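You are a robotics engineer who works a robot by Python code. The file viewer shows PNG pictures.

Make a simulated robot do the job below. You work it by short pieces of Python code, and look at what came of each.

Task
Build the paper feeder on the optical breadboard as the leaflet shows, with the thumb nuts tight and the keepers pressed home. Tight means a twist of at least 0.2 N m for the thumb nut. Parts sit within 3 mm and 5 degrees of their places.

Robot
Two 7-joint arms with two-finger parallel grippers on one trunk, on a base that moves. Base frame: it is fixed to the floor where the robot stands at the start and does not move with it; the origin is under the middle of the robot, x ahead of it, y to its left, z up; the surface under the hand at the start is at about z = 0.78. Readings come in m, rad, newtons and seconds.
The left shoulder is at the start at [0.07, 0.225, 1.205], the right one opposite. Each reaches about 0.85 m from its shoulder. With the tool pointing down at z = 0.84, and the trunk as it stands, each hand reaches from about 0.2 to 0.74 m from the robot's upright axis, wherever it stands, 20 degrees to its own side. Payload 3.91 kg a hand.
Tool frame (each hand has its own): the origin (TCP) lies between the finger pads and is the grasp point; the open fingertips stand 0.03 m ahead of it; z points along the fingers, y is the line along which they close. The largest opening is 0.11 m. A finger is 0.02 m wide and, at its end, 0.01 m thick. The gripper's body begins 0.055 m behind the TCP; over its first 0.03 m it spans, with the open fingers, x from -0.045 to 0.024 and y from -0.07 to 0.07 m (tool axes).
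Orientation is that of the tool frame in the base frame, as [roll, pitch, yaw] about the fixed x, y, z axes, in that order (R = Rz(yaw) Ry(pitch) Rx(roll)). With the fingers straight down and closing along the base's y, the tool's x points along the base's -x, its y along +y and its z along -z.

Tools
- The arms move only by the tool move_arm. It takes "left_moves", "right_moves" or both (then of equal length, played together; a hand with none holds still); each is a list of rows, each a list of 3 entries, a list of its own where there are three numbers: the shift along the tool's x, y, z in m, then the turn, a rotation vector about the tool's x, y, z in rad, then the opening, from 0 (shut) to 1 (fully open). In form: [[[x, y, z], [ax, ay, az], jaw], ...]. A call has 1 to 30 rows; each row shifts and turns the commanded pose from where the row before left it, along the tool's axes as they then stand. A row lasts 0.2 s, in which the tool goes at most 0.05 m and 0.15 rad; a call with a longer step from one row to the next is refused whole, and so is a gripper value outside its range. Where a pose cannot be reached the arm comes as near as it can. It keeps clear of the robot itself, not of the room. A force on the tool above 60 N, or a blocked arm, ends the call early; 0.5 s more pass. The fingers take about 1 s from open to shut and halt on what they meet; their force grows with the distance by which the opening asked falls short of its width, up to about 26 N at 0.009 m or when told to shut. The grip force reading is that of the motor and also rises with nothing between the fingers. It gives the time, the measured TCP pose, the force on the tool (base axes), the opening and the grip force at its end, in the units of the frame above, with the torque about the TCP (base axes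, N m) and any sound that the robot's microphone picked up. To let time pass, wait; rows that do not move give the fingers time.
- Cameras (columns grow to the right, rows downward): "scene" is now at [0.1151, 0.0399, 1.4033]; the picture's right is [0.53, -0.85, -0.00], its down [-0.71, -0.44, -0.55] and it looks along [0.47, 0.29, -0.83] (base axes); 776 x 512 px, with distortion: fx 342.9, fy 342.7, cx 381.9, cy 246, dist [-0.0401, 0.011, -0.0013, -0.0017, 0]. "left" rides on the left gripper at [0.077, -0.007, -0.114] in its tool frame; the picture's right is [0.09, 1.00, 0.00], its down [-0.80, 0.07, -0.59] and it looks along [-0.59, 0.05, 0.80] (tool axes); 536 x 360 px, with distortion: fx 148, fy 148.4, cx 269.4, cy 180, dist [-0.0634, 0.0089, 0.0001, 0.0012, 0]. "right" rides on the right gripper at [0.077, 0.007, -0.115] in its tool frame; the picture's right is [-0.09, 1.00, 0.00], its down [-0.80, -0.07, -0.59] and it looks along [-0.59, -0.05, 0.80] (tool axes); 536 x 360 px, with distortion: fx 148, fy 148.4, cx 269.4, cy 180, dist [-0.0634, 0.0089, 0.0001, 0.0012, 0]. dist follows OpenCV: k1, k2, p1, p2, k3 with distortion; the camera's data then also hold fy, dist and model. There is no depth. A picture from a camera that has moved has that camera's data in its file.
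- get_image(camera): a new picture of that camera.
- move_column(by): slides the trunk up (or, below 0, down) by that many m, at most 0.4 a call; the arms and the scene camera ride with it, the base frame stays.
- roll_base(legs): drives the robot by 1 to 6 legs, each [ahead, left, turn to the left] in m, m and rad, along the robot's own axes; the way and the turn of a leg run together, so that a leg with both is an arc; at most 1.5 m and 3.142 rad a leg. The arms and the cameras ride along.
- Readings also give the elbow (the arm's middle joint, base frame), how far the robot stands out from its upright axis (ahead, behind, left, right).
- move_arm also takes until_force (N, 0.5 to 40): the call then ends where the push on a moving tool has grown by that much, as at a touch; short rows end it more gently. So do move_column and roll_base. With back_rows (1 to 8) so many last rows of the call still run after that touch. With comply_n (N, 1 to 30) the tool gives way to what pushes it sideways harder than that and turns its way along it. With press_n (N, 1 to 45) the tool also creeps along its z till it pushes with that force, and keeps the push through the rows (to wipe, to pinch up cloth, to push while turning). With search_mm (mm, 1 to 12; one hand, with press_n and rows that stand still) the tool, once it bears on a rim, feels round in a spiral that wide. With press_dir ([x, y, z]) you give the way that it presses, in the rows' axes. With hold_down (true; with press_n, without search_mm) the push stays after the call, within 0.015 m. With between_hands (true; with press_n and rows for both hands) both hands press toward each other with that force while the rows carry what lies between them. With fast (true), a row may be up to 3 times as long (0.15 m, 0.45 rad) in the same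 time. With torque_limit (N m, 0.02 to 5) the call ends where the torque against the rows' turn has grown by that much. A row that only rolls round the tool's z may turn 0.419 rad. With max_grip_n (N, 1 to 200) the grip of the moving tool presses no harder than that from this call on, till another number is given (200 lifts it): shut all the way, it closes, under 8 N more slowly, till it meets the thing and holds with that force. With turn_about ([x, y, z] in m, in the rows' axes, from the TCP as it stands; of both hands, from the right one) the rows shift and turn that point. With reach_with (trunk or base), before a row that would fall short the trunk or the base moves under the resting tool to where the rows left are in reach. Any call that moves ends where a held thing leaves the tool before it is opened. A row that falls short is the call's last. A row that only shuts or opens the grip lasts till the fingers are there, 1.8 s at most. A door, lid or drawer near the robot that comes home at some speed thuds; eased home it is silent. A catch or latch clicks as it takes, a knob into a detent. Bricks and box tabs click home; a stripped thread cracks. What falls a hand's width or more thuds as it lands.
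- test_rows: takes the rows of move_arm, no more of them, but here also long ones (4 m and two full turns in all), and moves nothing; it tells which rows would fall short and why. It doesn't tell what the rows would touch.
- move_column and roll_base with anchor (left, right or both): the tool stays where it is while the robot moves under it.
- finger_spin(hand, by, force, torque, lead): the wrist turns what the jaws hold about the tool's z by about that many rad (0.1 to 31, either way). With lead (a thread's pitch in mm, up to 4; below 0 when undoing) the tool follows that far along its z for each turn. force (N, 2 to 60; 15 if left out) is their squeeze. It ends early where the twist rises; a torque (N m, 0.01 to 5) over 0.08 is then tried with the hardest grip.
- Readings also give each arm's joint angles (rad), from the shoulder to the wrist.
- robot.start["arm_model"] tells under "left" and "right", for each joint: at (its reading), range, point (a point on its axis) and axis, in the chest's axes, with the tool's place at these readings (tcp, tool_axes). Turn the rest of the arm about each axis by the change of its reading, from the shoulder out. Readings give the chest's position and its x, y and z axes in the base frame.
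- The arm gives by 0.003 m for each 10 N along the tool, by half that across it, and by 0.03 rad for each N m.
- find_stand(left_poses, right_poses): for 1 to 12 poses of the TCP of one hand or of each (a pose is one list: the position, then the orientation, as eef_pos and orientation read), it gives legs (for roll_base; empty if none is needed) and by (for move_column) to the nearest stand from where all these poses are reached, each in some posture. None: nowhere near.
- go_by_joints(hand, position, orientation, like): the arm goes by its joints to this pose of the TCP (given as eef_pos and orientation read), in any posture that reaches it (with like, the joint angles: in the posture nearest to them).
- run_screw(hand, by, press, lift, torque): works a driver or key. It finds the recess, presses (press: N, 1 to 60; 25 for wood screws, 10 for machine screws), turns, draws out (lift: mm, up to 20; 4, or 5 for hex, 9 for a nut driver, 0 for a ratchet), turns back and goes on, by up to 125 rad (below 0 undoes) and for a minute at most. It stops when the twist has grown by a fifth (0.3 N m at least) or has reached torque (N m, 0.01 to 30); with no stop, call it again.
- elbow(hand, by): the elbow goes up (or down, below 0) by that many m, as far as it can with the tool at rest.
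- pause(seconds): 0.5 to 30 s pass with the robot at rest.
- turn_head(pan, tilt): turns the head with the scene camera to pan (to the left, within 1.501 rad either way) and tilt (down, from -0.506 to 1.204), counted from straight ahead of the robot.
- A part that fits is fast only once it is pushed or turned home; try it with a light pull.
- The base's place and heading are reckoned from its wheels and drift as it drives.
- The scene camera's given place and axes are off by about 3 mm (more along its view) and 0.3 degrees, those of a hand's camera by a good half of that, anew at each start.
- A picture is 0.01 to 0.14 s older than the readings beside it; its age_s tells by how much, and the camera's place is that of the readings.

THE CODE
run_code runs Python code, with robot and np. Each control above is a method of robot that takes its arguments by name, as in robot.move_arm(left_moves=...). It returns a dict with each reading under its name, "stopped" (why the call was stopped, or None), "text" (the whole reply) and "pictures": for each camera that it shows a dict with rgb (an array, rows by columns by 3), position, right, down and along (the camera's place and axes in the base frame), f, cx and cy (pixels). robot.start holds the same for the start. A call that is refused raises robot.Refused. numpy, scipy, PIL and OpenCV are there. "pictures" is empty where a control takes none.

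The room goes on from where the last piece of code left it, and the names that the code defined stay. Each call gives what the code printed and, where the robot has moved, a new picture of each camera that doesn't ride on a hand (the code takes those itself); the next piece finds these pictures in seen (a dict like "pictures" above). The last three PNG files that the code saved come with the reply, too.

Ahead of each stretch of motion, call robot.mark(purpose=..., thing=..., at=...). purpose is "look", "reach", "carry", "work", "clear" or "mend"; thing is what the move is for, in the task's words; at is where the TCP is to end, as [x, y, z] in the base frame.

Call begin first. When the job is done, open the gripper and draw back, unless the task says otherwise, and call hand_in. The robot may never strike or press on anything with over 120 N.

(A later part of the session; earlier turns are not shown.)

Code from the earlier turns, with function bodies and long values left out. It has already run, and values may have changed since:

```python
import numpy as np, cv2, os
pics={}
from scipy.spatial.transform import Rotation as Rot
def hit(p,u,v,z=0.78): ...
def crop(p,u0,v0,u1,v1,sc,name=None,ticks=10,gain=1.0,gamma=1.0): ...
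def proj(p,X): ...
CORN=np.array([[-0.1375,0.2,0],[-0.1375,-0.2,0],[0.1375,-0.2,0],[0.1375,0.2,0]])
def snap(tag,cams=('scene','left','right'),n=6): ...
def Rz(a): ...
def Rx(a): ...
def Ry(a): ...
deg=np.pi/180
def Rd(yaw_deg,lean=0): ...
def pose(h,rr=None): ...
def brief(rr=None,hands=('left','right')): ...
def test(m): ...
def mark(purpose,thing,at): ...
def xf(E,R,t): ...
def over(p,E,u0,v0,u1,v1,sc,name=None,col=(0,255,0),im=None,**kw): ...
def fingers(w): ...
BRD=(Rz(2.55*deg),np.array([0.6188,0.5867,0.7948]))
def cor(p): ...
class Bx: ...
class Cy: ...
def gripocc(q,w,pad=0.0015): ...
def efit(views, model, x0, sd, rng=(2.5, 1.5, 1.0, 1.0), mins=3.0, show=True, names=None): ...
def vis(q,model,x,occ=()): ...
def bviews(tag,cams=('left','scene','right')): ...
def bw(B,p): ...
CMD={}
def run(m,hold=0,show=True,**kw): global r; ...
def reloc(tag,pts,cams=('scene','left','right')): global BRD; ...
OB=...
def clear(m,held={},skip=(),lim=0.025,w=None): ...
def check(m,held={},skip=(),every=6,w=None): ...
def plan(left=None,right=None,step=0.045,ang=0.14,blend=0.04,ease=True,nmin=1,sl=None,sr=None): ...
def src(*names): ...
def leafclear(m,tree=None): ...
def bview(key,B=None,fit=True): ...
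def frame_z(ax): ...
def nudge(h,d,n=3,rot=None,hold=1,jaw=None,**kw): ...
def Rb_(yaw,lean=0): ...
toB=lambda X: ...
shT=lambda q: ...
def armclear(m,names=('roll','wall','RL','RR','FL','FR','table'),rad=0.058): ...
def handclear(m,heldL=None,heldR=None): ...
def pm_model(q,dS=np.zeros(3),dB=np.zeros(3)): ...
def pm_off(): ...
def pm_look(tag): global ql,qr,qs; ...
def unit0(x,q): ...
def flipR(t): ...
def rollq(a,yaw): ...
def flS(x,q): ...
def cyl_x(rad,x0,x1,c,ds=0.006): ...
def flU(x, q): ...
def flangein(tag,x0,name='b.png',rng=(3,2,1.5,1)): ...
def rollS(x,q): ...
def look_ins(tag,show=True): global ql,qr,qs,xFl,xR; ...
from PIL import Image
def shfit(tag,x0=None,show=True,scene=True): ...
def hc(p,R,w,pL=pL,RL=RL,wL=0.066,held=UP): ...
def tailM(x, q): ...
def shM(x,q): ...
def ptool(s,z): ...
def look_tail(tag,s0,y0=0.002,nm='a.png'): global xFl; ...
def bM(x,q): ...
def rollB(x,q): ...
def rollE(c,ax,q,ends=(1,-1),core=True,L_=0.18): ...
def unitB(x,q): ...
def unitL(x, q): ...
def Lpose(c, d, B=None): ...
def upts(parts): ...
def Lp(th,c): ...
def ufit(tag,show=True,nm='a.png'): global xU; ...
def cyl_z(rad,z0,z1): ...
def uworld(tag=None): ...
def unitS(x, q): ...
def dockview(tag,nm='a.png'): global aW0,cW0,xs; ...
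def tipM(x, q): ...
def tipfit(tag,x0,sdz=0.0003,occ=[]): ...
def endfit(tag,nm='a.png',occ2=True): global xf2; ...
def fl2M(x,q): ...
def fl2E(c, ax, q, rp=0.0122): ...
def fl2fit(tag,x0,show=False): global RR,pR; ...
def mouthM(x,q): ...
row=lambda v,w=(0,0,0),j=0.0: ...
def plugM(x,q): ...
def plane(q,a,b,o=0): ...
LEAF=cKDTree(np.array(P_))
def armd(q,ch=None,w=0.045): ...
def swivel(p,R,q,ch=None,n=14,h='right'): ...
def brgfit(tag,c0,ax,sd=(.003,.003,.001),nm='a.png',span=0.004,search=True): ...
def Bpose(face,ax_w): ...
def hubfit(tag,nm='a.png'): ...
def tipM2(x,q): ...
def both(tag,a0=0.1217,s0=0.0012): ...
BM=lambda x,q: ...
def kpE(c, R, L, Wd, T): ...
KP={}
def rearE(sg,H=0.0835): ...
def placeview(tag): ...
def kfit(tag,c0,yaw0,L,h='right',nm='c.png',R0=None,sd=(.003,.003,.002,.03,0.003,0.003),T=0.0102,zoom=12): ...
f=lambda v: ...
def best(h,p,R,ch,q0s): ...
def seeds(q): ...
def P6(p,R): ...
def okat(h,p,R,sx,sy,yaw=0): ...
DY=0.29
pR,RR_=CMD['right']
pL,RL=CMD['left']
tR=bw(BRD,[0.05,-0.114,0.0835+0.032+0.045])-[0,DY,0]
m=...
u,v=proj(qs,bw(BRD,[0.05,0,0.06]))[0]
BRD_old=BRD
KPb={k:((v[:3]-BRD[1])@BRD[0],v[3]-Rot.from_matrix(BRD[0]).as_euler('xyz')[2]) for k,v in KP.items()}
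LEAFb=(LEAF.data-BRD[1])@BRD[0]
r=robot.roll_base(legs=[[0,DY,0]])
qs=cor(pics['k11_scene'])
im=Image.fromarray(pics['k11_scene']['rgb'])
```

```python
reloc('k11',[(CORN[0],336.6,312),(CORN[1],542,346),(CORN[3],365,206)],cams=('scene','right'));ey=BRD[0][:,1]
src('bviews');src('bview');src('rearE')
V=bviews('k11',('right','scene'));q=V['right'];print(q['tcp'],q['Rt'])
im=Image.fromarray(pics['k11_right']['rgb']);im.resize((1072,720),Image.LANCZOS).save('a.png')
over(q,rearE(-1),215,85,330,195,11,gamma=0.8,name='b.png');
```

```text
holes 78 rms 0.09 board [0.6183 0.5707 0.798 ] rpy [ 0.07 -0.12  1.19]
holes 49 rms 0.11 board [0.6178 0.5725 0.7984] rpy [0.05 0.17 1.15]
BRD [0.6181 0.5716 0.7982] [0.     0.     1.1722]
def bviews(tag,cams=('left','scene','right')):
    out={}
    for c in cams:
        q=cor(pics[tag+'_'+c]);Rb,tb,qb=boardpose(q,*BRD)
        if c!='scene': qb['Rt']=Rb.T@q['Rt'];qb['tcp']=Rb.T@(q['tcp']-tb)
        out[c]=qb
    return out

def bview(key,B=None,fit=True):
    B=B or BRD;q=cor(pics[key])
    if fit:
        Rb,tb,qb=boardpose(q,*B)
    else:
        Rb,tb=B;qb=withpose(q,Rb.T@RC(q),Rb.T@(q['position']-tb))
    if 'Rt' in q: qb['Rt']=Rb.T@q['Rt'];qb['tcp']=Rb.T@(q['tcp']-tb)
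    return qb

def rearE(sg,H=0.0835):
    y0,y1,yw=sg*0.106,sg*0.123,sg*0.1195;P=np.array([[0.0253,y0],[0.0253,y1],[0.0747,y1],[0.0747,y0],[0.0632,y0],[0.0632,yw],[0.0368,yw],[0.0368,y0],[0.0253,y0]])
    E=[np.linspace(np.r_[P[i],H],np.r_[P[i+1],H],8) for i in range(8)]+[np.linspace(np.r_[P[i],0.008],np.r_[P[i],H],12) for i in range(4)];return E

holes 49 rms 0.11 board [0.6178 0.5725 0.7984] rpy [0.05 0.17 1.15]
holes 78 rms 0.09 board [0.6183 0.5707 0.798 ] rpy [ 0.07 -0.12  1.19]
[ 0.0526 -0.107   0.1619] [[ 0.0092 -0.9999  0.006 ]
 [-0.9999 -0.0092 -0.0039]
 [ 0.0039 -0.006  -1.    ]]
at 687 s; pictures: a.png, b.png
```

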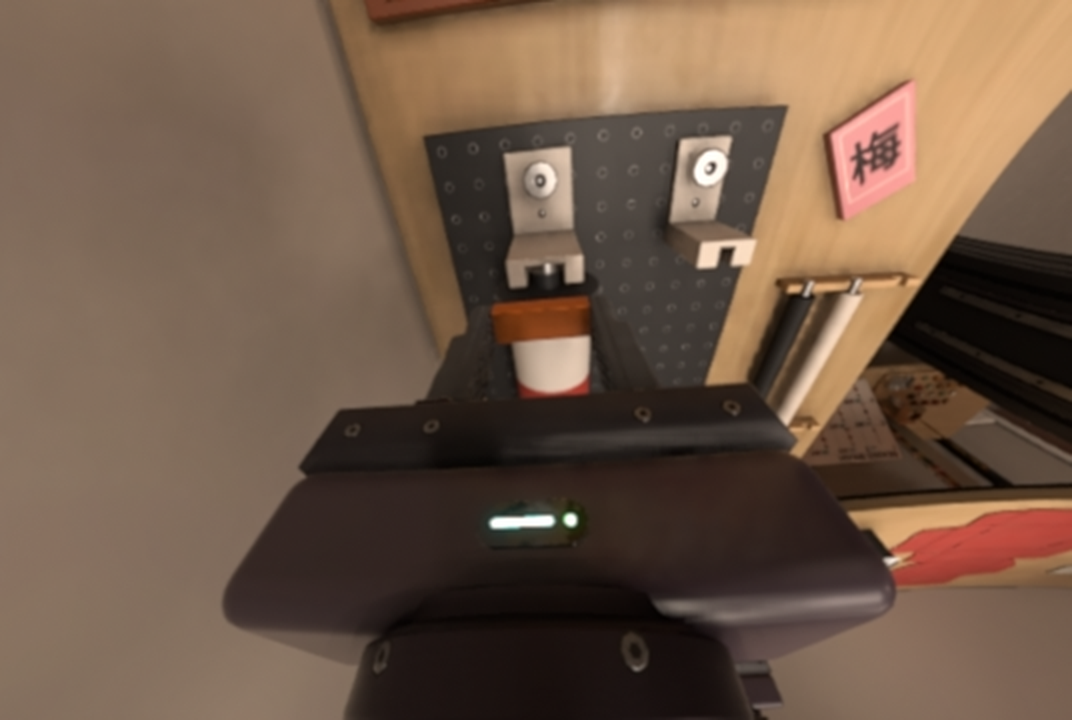

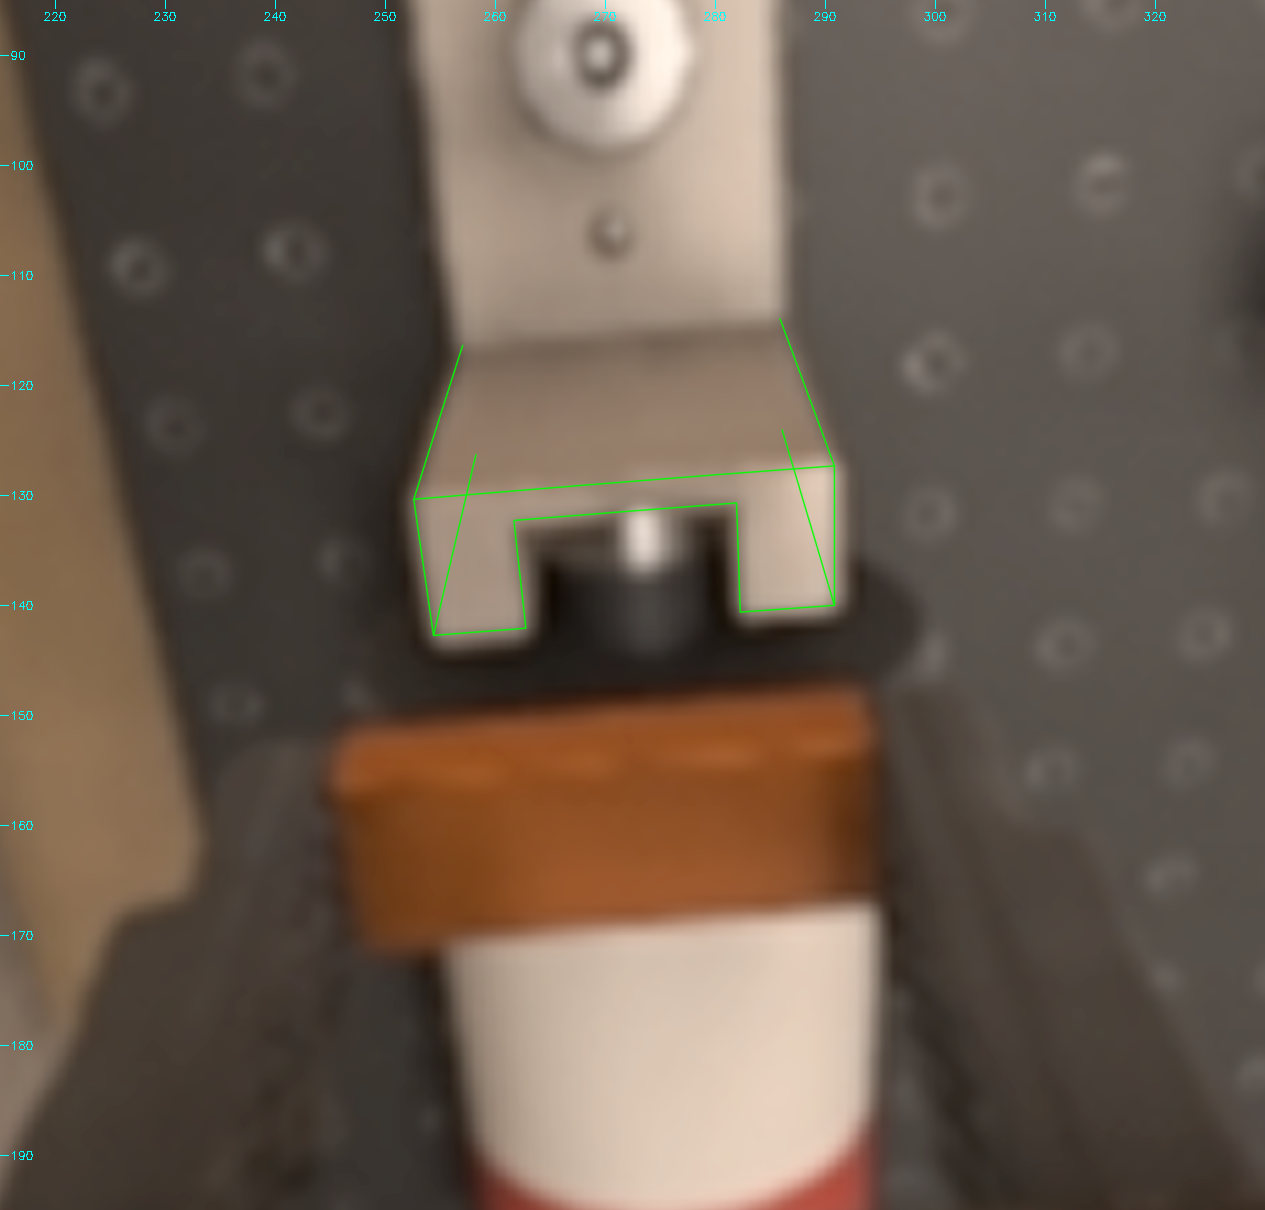

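```python
def brE(x,sg):   # xc, W, y0(inner), y1(outer), H, pocket width, yw, yaw
    xc,W,y0,y1,H,pw,yw,ya=x;ym=0.114
    P=np.array([[-W/2,y0],[-W/2,y1],[W/2,y1],[W/2,y0],[pw/2,y0],[pw/2,yw],[-pw/2,yw],[-pw/2,y0],[-W/2,y0]]);P[:,1]=sg*(P[:,1]-ym)
    def seg(a,b): 
        a=np.array(a);b=np.array(b);L=np.linalg.norm(b-a);t=min(0.25,0.0015/L);return np.linspace(a+(b-a)*t,b-(b-a)*t,max(3,int(L/0.002)))
    E=[seg(np.r_[P[i],H],np.r_[P[i+1],H]) for i in range(8)]+[seg(np.r_[P[i],0.012],np.r_[P[i],H]) for i in range(4)]
    R=Rz(ya);t=np.array([xc,sg*ym,0]);e=0.0003
    ya_,yb_=sorted([sg*(y0+e-ym),sg*(y1-e-ym)]);yc_,yd_=sorted([sg*(yw+e-ym),sg*(y1-e-ym)])
    O=[Bx(-W/2+e,-pw/2-e,ya_,yb_,0,H-e).mv(R,t),Bx(pw/2+e,W/2-e,ya_,yb_,0,H-e).mv(R,t),Bx(-W/2+e,W/2-e,yc_,yd_,0,H-e).mv(R,t)]
    return [a@R.T+t for a in E],O
def handocc(q,w,ext=0.002): return gripocc(q,w,ext)+[Bx(-.05,.04,-.06,.06,-.25,-.05).mv(q['Rt'],q['tcp'])]
vL9=bview('k9_left',B=BRD_old);vS10=bview('k10_scene',B=BRD_old);vR=V['right'];vS=V['scene']
oR=handocc(vR,0.049)+[Bx(-.011,.011,-.026,.026,0.018,0.044).mv(vR['Rt'],vR['tcp'])]
nmB='xc W y0 y1 H pw yw yaw'.split();sdB=[.002,.001,.002,.002,.002,.001,.002,.02]
xRR=efit([(vR,oR+OB['roll']),(vL9,OB['roll']),(vS10,OB['roll']),(vS,oR+OB['roll'])],lambda x,q:brE(x,-1),[0.05,0.0494,0.105,0.123,0.0835,0.0264,0.119,0],sdB,names=nmB,rng=(1.5,1.2,1,1))
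xRL=efit([(vS10,OB['roll']),(vS,OB['roll'])],lambda x,q:brE(x,1),xRR*[1,1,1,1,1,1,1,0],[.002,0,.002,.002,0,0,.002,.02],names=nmB,rng=(1.5,1.2,1,1))
over(vR,vis(vR,lambda x,q:brE(x,-1),xRR),240,105,305,155,16,gamma=0.8,name='a.png')
over(vL9,vis(vL9,lambda x,q:brE(x,-1),xRR),240,30,310,80,16,gamma=0.8,name='b.png')
# keeper in the hand
def kin(tag,h,L,c0,sd=(.003,.002,.003,.03,0.01,0.01),show=True,V=None):
    V=V or bviews(tag,(h,'scene'));q=V[h];qs=V['scene'];w=pics[tag+'_'+h]['read'][h+'_grip_width'];Rt,tcp=q['Rt'],q['tcp'];R0=np.array([[0,1,0],[1,0,0],[0,0,-1.]]).T
    M=lambda x,qq:kpE(tcp+Rt@x[:3],Rt@R0@Rz(x[3])@Rx(x[4])@Ry(x[5]),L,0.0174,0.0102)
    oc=handocc(q,w,0.0008)
    x=efit([(q,oc),(qs,oc)],M,np.r_[c0,0,0,0],sd,names='x y z yaw roll tilt'.split(),rng=(1.5,1.2,1,1),mins=2)
    if show:
        u,v=proj(qs,tcp+Rt@x[:3])[0];over(qs,vis(qs,M,x,oc)+xf(fingers(w),Rt,tcp),u-25,v-22,u+25,v+22,18,gamma=0.8,name='c.png')
    return x
xK=kin('k11','right',0.0495,[0,0.0005,0.0215],V=V)
```

```text
holes 54 rms 0.09 board [0.6178 0.5782 0.7986] rpy [0.1  0.13 1.24]
holes 71 rms 0.12 board [0.6199 0.5769 0.7981] rpy [ 0.11 -0.17  1.34]
Traceback (most recent call last):
  File "code295", line 15, in <module>
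    xRR=efit([(vR,oR+OB['roll']),(vL9,OB['roll']),(vS10,OB['roll']),(vS,oR+OB['roll'])],lambda x,q:brE(x,-1),[0.05,0.0494,0.105,0.123,0.0835,0.0264,0.119,0],sdB,names=nmB,rng=(1.5,1.2,1,1))
  File "code22", line 57, in efit
    o=least_squares(f,x[free],x_scale=sd[free],diff_step=None,max_nfev=25);x[free]=o.x
  File "code22", line 54, in f
    d=((proj(q,np.vstack(model(xx,q)[0])[ok])-m)*nr).sum(1)/0.35
               ~~~~~~~~~~~~~~~~~~~~~~~~~^^^^
IndexError: boolean index did not match indexed array along axis 0; size of axis is 215 but size of corresponding boolean axis is 217
at 687 s; pictures: none, as the robot has not moved
```

```python
def brE(x,sg):   # xc, W, y0(inner), y1(outer), H, pocket width, yw, yaw
    xc,W,y0,y1,H,pw,yw,ya=x;ym=0.114
    P=np.array([[-W/2,y0],[-W/2,y1],[W/2,y1],[W/2,y0],[pw/2,y0],[pw/2,yw],[-pw/2,yw],[-pw/2,y0],[-W/2,y0]]);P[:,1]=sg*(P[:,1]-ym)
    def seg(a,b,n): 
        a=np.array(a);b=np.array(b);L=np.linalg.norm(b-a);t=min(0.25,0.0015/L);return np.linspace(a+(b-a)*t,b-(b-a)*t,n)
    E=[seg(np.r_[P[i],H],np.r_[P[i+1],H],n) for i,n in enumerate((8,22,8,5,6,10,6,5))]+[seg(np.r_[P[i],0.012],np.r_[P[i],H],20) for i in range(4)]
    R=Rz(ya);t=np.array([xc,sg*ym,0]);e=0.0003
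    ya_,yb_=sorted([sg*(y0+e-ym),sg*(y1-e-ym)]);yc_,yd_=sorted([sg*(yw+e-ym),sg*(y1-e-ym)])
    O=[Bx(-W/2+e,-pw/2-e,ya_,yb_,0,H-e).mv(R,t),Bx(pw/2+e,W/2-e,ya_,yb_,0,H-e).mv(R,t),Bx(-W/2+e,W/2-e,yc_,yd_,0,H-e).mv(R,t)]
    return [a@R.T+t for a in E],O
xRR=efit([(vR,oR+OB['roll']),(vL9,OB['roll']),(vS10,OB['roll']),(vS,oR+OB['roll'])],lambda x,q:brE(x,-1),[0.05,0.0494,0.105,0.123,0.0835,0.0264,0.119,0],sdB,names=nmB,rng=(1.5,1.2,1,1))
xRL=efit([(vS10,OB['roll']),(vS,OB['roll'])],lambda x,q:brE(x,1),xRR*[1,1,1,1,1,1,1,0],[.002,0,.002,.002,0,0,.002,.02],names=nmB,rng=(1.5,1.2,1,1))
over(vR,vis(vR,lambda x,q:brE(x,-1),xRR),240,105,305,155,16,gamma=0.8,name='a.png')
over(vL9,vis(vL9,lambda x,q:brE(x,-1),xRR),240,30,310,80,16,gamma=0.8,name='b.png')
def kin(tag,h,L,c0,sd=(.003,.002,.003,.03,0.01,0.01),show=True,V=None):
    V=V or bviews(tag,(h,'scene'));q=V[h];qs=V['scene'];w=pics[tag+'_'+h]['read'][h+'_grip_width'];Rt,tcp=q['Rt'],q['tcp'];R0=np.array([[0,1,0],[1,0,0],[0,0,-1.]]).T
    M=lambda x,qq:kpE(tcp+Rt@x[:3],Rt@R0@Rz(x[3])@Rx(x[4])@Ry(x[5]),L,0.0174,0.0102)
    oc=handocc(q,w,0.0008)
    x=efit([(q,oc),(qs,oc)],M,np.r_[c0,0,0,0],sd,names='x y z yaw roll tilt'.split(),rng=(1.5,1.2,1,1),mins=2)
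    if show:
        u,v=proj(qs,tcp+Rt@x[:3])[0];over(qs,vis(qs,M,x,oc)+xf(fingers(w),Rt,tcp),u-25,v-22,u+25,v+22,18,gamma=0.8,name='c.png')
    return x
xK=kin('k11','right',0.0495,[0,0.0005,0.0215],V=V)
```

```text
pts [109, 90, 124, 85] rms 0.21
  xc=49.90(0.05) W=50.23(0.11) y0=104.75(0.07) y1=122.62(0.06) H=82.78(0.12) pw=25.97(0.17) yw=118.69(0.07) yaw=8.13(2.15)
pts [80, 120] rms 0.19
  xc=49.71(0.14) y0=105.31(0.13) y1=123.34(0.12) yw=119.00(0.19) yaw=7.73(4.29)
pts [33, 10] rms 0.13
  x=-0.66(0.17) y=0.62(0.35) z=23.31(0.36) yaw=4.62(7.35) roll=-0.98(9.25) tilt=0.75(9.78)
at 687 s; pictures: a.png, b.png, c.png
```

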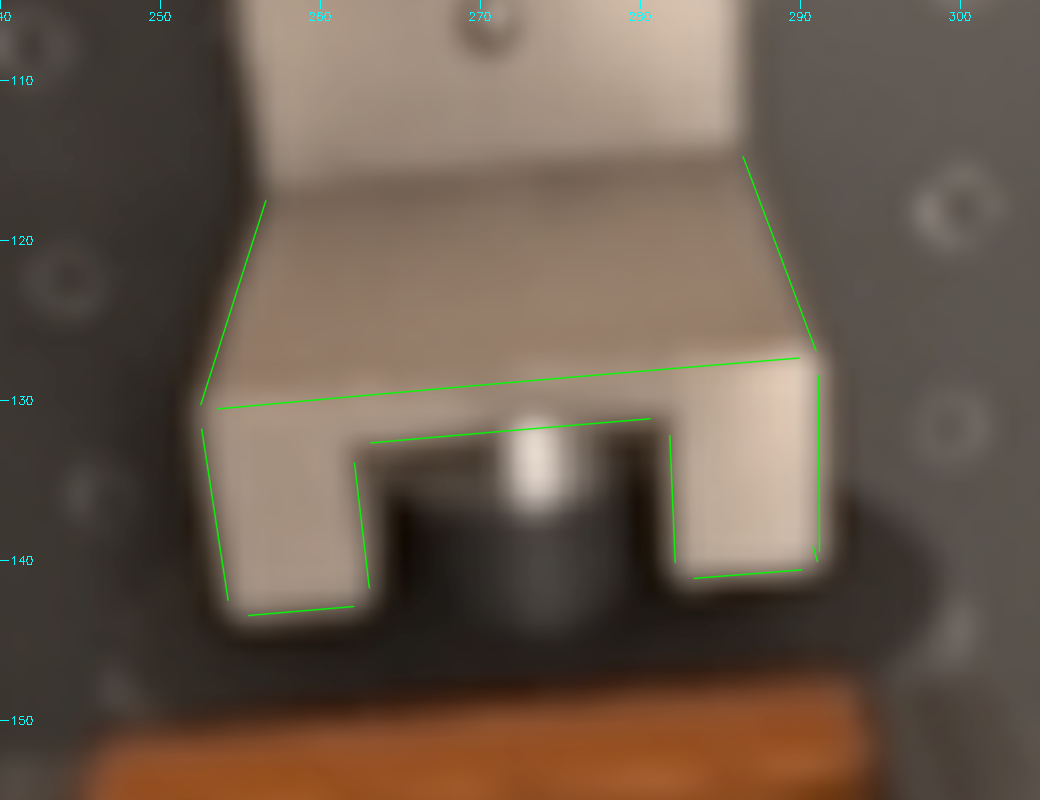

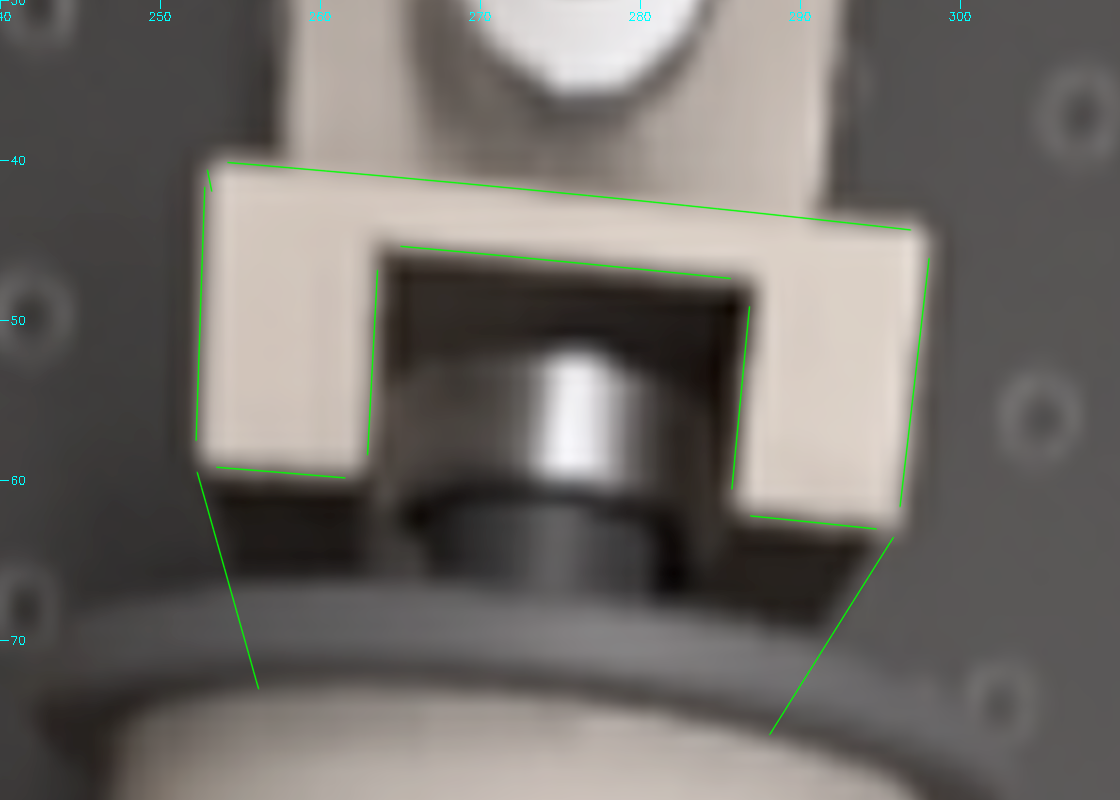

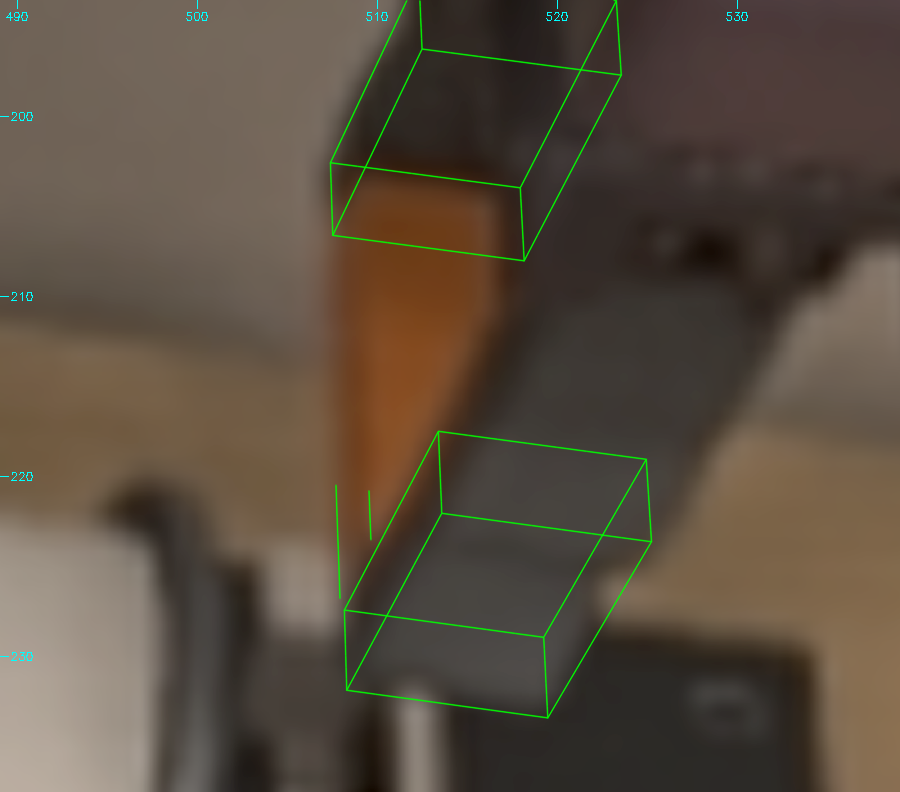

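```python
def kgoal(xB,sg,ck,dz,yaw=90,inb=0.0006):
    Rg=Rz(xB[7])@Rd(yaw);top=np.array([xB[0],sg*((xB[2]+xB[3])/2-inb),xB[4]+0.0102+dz]);return top-Rg@ck,Rg
ck=np.array([-0.0003,0.0006,0.0225])
pg,Rg=kgoal(xRR,-1,ck,0.015);print(pg,vR['tcp'])
m=plan(right=[(pg,Rg,0.0)],sr=vR,step=0.015);test(m)
mark('carry','orange keeper',bw(BRD,pg));run(m,hold=1)
def klook(tag,xB,sg,L,ck,h='right',nm='a.png'):
    snap(tag,(h,'scene'));V=bviews(tag,(h,'scene'));q=V[h];w=r[h+'_grip_width']
    top=q['tcp']+q['Rt']@ck;yawk=np.arctan2(*(np.sign(q['Rt'][0,1])*q['Rt'][:2,1])[::-1])
    print('keeper top (board)',np.round(top*1000,1),'err',np.round((top-[xB[0],sg*(xB[2]+xB[3])/2,xB[4]+0.0102])*1000,1),'yaw err %.2f'%((yawk-xB[7])/deg),'z axis',q['Rt'][:,2])
    R0=np.array([[0,1,0],[1,0,0],[0,0,-1.]]).T;KE=lambda x,qq:kpE(top,q['Rt']@R0,L,0.0174,0.0102);oc=KE(0,0)[1]+gripocc(q,w,0.0005)
    over(q,vis(q,lambda x,qq:brE(x,sg),xB,oc)+vis(q,KE,0),230,115,315,180,15,gamma=0.75,name=nm)
    qs=V['scene'];u,v=proj(qs,top)[0];over(qs,vis(qs,lambda x,qq:brE(x,sg),xB,oc)+vis(qs,KE,0,gripocc(q,w,0.0005)),u-25,v-22,u+25,v+32,16,gamma=0.8,name='b.png')
    return V
V=klook('k12',xRR,-1,0.0495,ck)
```

```text
[ 0.0505 -0.1134  0.1305] [ 0.0526 -0.107   0.1619]
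3 rows: every row is in reach
  meas-cmd right [-1.3 -2.1 -1.4] [ 0.3  -0.22  0.06]
t 688.6 stopped None
  right [0.6694 0.4576 0.9277] rpy* [-0.15 -0.29 91.71] F [0.4, 0.1, -0.7] M [-0.01, -0.01, -0.02] w 0.0491 gf 25.7 q [ 1.75  0.46 -2.02  1.43 -1.22  0.21  0.93]
  > right joints allow a turn about the tool's z of: [2.094, -4.189]
holes 37 rms 0.14 board [0.6174 0.572  0.7972] rpy [0.05 0.02 1.28]
holes 77 rms 0.10 board [0.6183 0.5706 0.7978] rpy [ 0.07 -0.17  1.2 ]
keeper top (board) [  49.1 -114.5  106.3] err [-0.8 -0.8 13.4] yaw err 0.11 z axis [ 0.0009  0.0043 -1.    ]
at 689 s; pictures: scene, a.png, b.png
```

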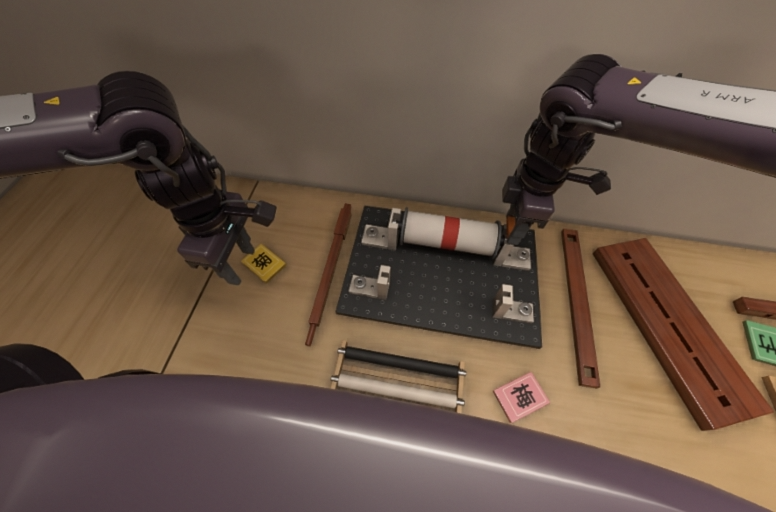

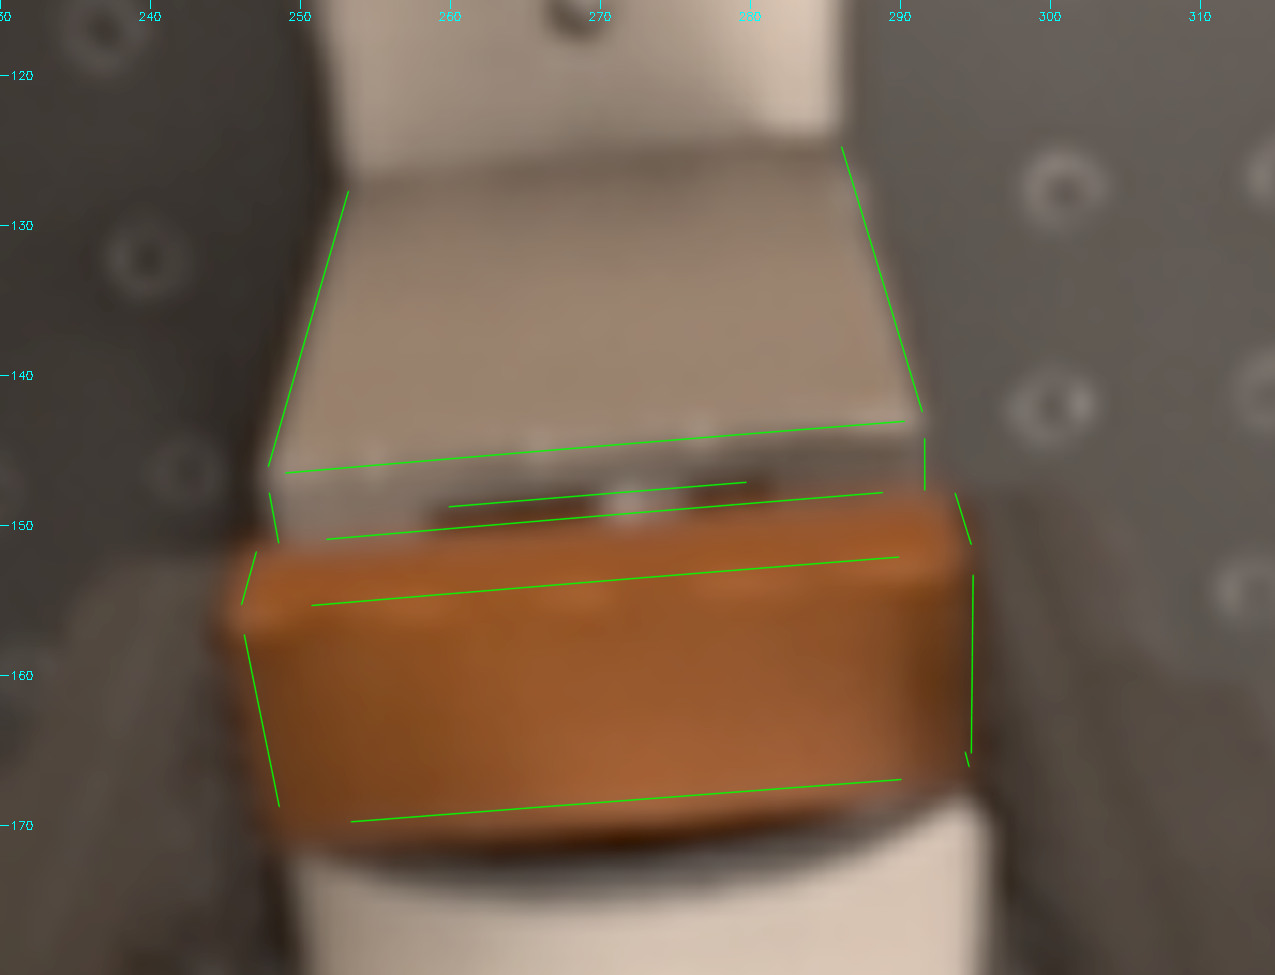

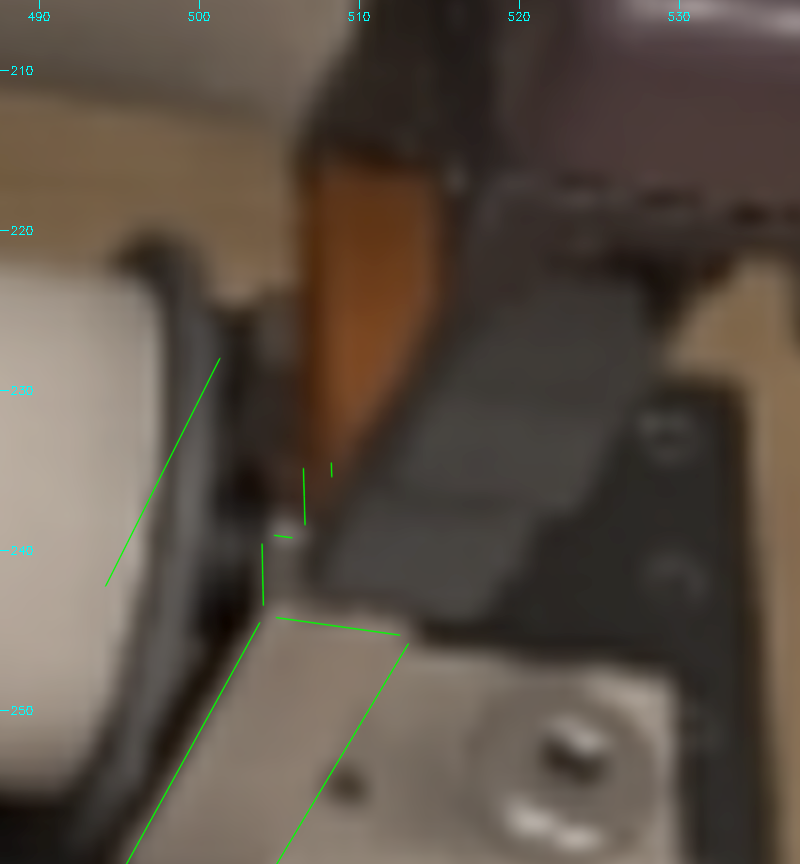

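```python
ck=np.array([-0.0008,0.0002,0.0222]);Rt=V['right']['Rt']
mark('work','orange keeper',pose('right')[0]-[0,0,0.0135])
rows=[row(Rt.T@[0.0004,0.0008,-0.001])]+[row(Rt.T@[0,0,-0.002])]*8
run({'right_moves':rows},until_force=8)
V=klook('k13',xRR,-1,0.0495,ck)
```

```text
meas-cmd right [-0.4 -1.5  2.5] [ 0.01 -0.11 -0.11]
t 690.6 stopped None
  right [0.6707 0.4589 0.9146] rpy* [-0.03  0.   91.54] F [-0.7, -2.2, 7.1] M [-0.25, 0.09, 0.05] w 0.0491 gf 25.9 q [ 1.72  0.44 -2.03  1.4  -1.2   0.19  0.93]
  > right joints allow a turn about the tool's z of: [2.094, -4.189]
  > heard: snap
holes 39 rms 0.11 board [0.6181 0.5731 0.7967] rpy [ 0.08 -0.09  1.17]
holes 78 rms 0.13 board [0.6183 0.5705 0.7978] rpy [ 0.13 -0.12  1.21]
keeper top (board) [  49.8 -112.1   93.3] err [-0.1  1.6  0.3] yaw err 0.10 z axis [-0.0004 -0.0009 -1.    ]
at 691 s; pictures: scene, a.png, b.png
```

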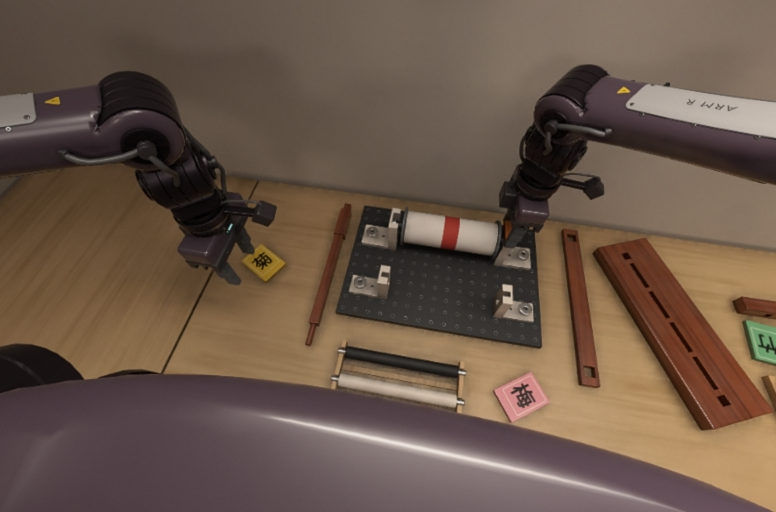

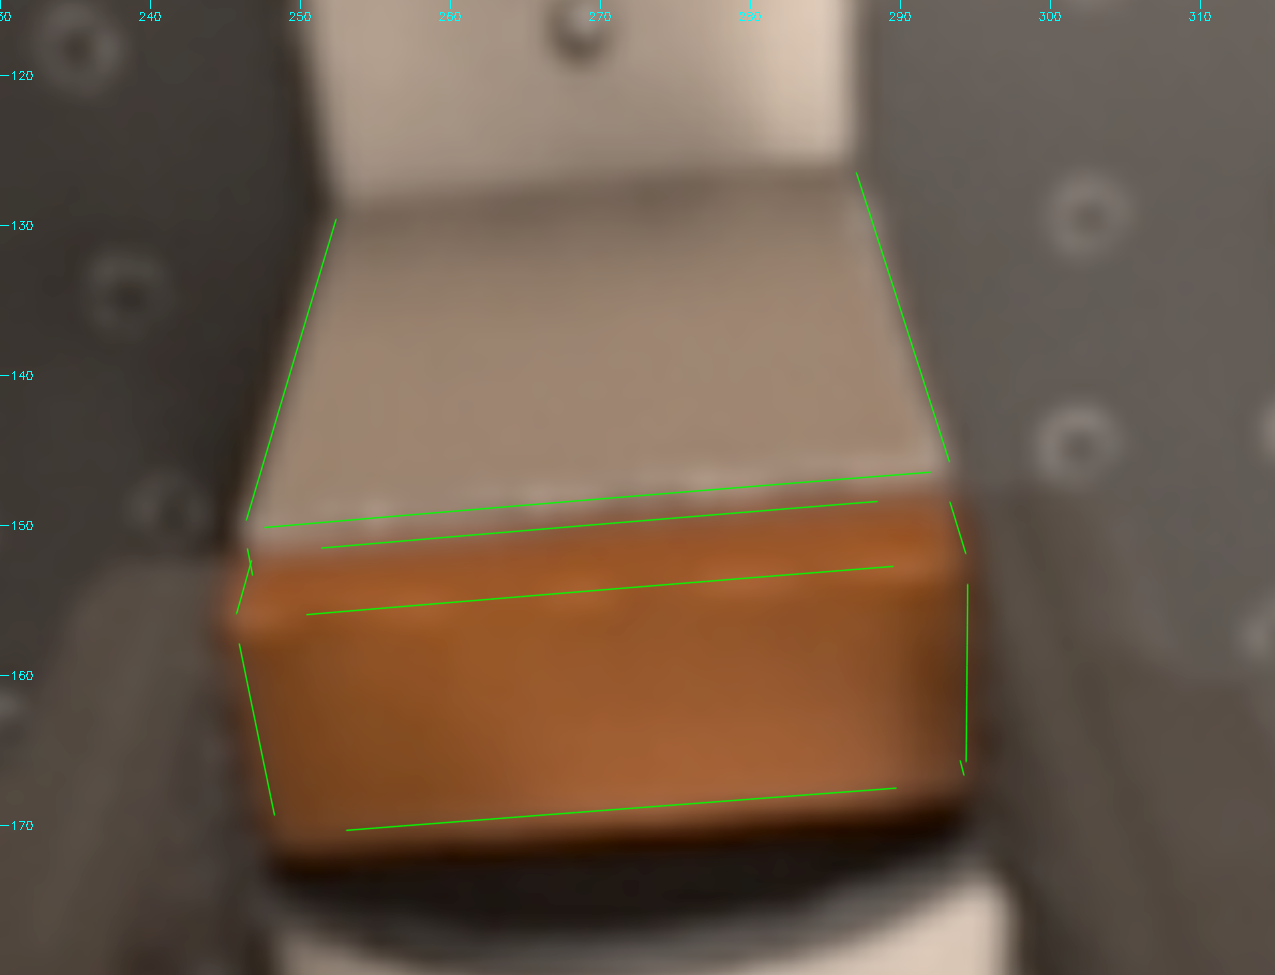

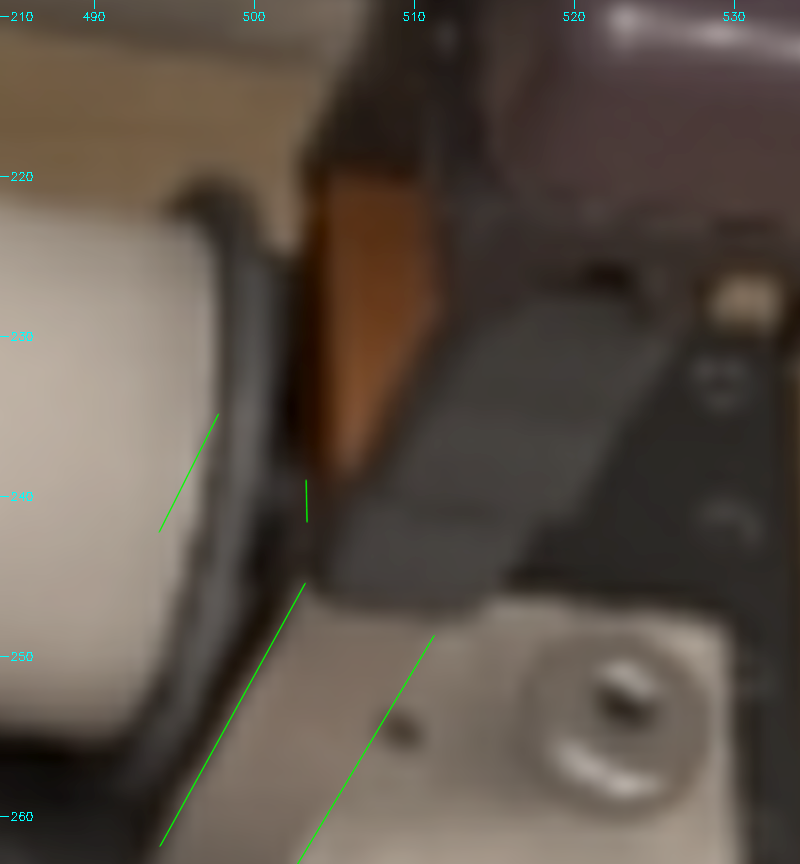

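```python
z0=pose('right')[0][2]
nudge('right',np.array([0,0,-0.002])-ey*0.0005,n=1,hold=3);print(r['right_mean force'],pose('right')[0][2]-z0)
```

```text
meas-cmd right [-1.2 -2.7  4.2] [-0.11 -0.12 -0.11]
t 691.5 stopped None
  right [0.6699 0.4572 0.9143] rpy* [-0.03  0.11 91.54] F [-4.9, -3.0, 14.6] M [-0.21, 0.13, 0.07] w 0.0491 gf 25.7 q [ 1.72  0.44 -2.03  1.39 -1.2   0.2   0.92]
  > right joints allow a turn about the tool's z of: [2.094, -4.189]
[-4.74, -3.16, 13.54] -0.00029999999999996696
at 692 s; pictures: scene
```

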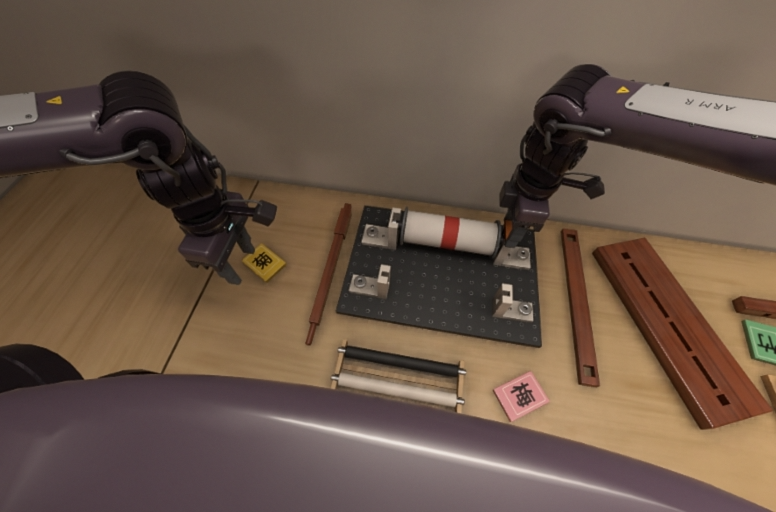

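```python
nudge('right',np.array([-0.0005,-0.001,0.0055]),n=2,hold=3);print(r['right_mean force'],pose('right')[0][2]-z0)
V=klook('k14',xRR,-1,0.0495,ck)
```

```text
meas-cmd right [-0.8 -1.7 -1.2] [ 0.01 -0.23  0.06]
t 692.6 stopped None
  right [0.6698 0.4572 0.9144] rpy* [-0.15  0.   91.71] F [1.4, -1.3, -0.7] M [-0.19, 0.03, 0.03] w 0.0491 gf 25.9 q [ 1.72  0.45 -2.03  1.41 -1.2   0.19  0.93]
  > right joints allow a turn about the tool's z of: [2.094, -4.189]
[0.92, -0.67, -0.57] -0.00019999999999997797
holes 37 rms 0.14 board [0.6181 0.572  0.7974] rpy [ 0.22 -0.25  1.09]
holes 77 rms 0.08 board [0.6183 0.5706 0.7978] rpy [ 0.11 -0.12  1.21]
keeper top (board) [  49.9 -113.5   93.2] err [0.  0.2 0.2] yaw err 0.07 z axis [-0.0017 -0.0046 -1.    ]
at 693 s; pictures: scene, a.png, b.png
```

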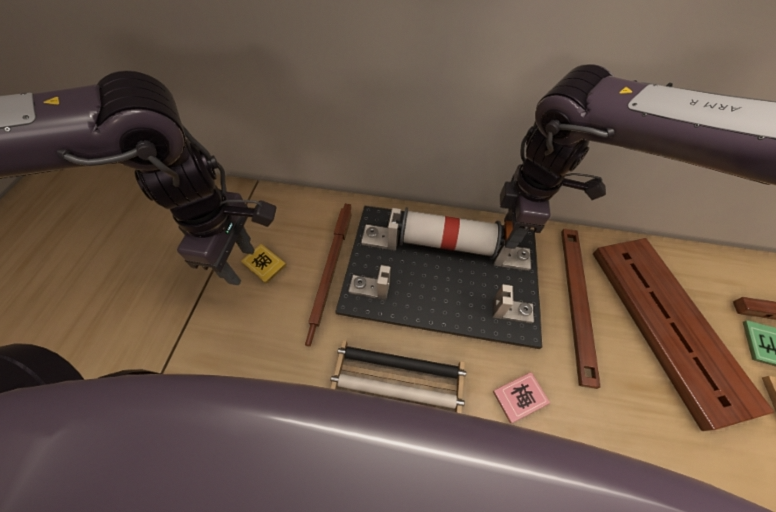

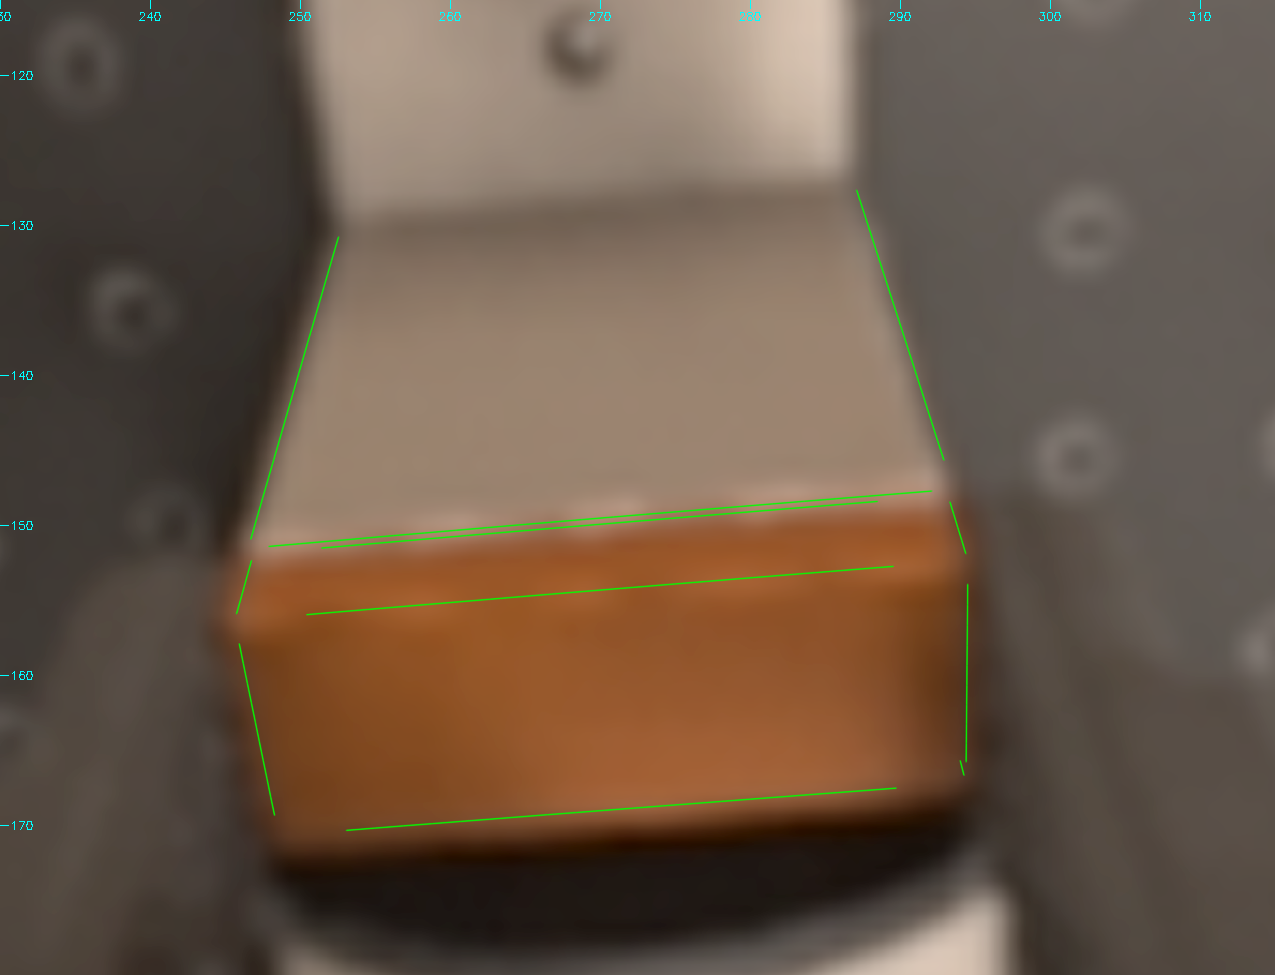

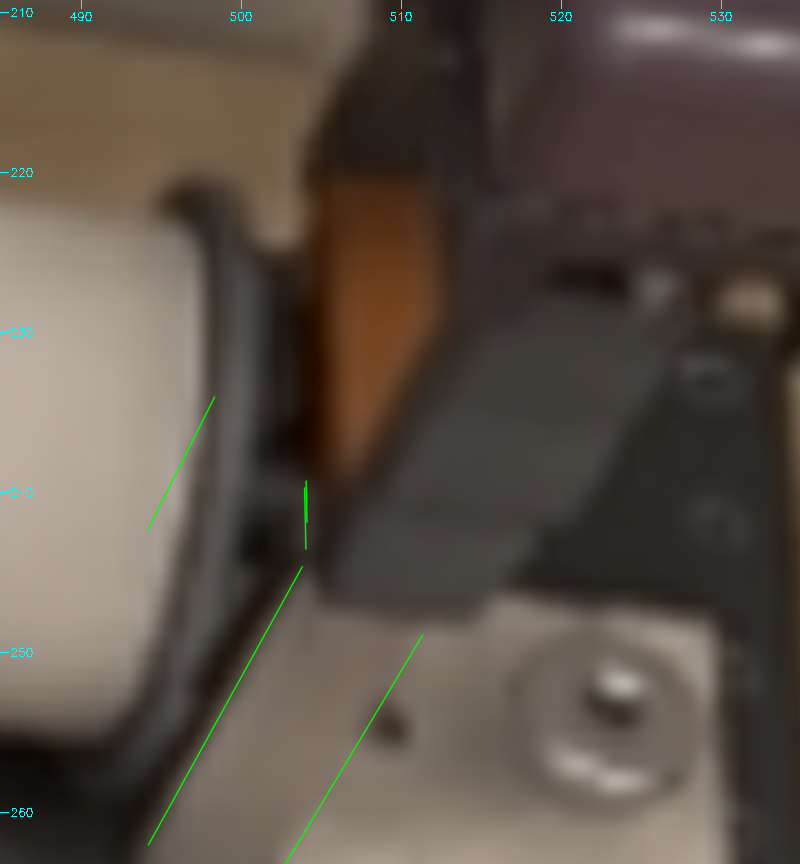

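```python
nudge('right',np.array([0,0,0.0015]),n=1,hold=3);print(r['right_mean force'],pose('right')[0][2]-z0)
KP={k:np.r_[bw(BRD,KPb[k][0]),KPb[k][1]+Rot.from_matrix(BRD[0]).as_euler('xyz')[2],KP[k][4:]] for k in KP};print({k:v[:4] for k,v in KP.items()})
LEAF=type(LEAF)(LEAFb@BRD[0].T+BRD[1])
pR,RR_=pose('right');kk=KP['o1']
tK=kk[:3]+[0,0,0.022+0.035]
m=plan(right=[(pR+[0,0,0.035],RR_,0.6),(pR+[-0.08,-0.16,0.04],Rd(115),0.6),(tK+[0.03,0.06,0.03],Rd(175),0.6),(tK,Rd(kk[3]/deg+180),0.6)],sr=(pR,RR_),blend=0.05)
check(m);leafclear(m)
```

```text
meas-cmd right [-0.8 -1.7 -2.7] [ 0.01 -0.11  0.06]
t 693.5 stopped None
  right [0.6698 0.4572 0.9144] rpy* [-0.03  0.   91.71] F [0.2, -0.9, -6.2] M [-0.15, 0.02, 0.0] w 0.0491 gf 25.6 q [ 1.72  0.45 -2.02  1.41 -1.2   0.19  0.93]
  > right joints allow a turn about the tool's z of: [2.094, -4.189]
[0.28, -0.31, -5.87] -0.00019999999999997797
{'b2': array([ 0.4921, -0.0763,  0.8086,  0.0403]), 'b1': array([ 0.4371, -0.0784,  0.8082,  0.0402]), 'o2': array([ 0.3823, -0.0808,  0.8081,  0.0366]), 'o1': array([ 0.3278, -0.0825,  0.8083,  0.0412])}
17 rows: every row is in reach
 clearance right {'fing-roll': (12, 0), 'fing-RR': (17, 0)}
   5 [0.568 0.27  0.95 ] [ 2.    1.1  -2.21  1.85 -1.28  0.11  0.18] e 0.000 elbow [0.33 0.12 1.29]
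   11 [0.418 0.063 0.911] [ 2.03  1.87 -2.12  1.76 -1.47 -0.15 -1.28] e 0.010 elbow [0.13 0.09 1.2 ]
   16 [ 0.325 -0.083  0.864] [ 1.91  1.92 -2.13  1.24 -1.31 -0.03 -2.27] e 0.000 elbow [0.11 0.1  1.2 ]
right {'body': (np.float64(0.062), 16), 'cam': (np.float64(0.096), 16), 'fing': (np.float64(0.066), 16), 'arm': (np.float64(0.08), 16)}
at 694 s; pictures: scene
```

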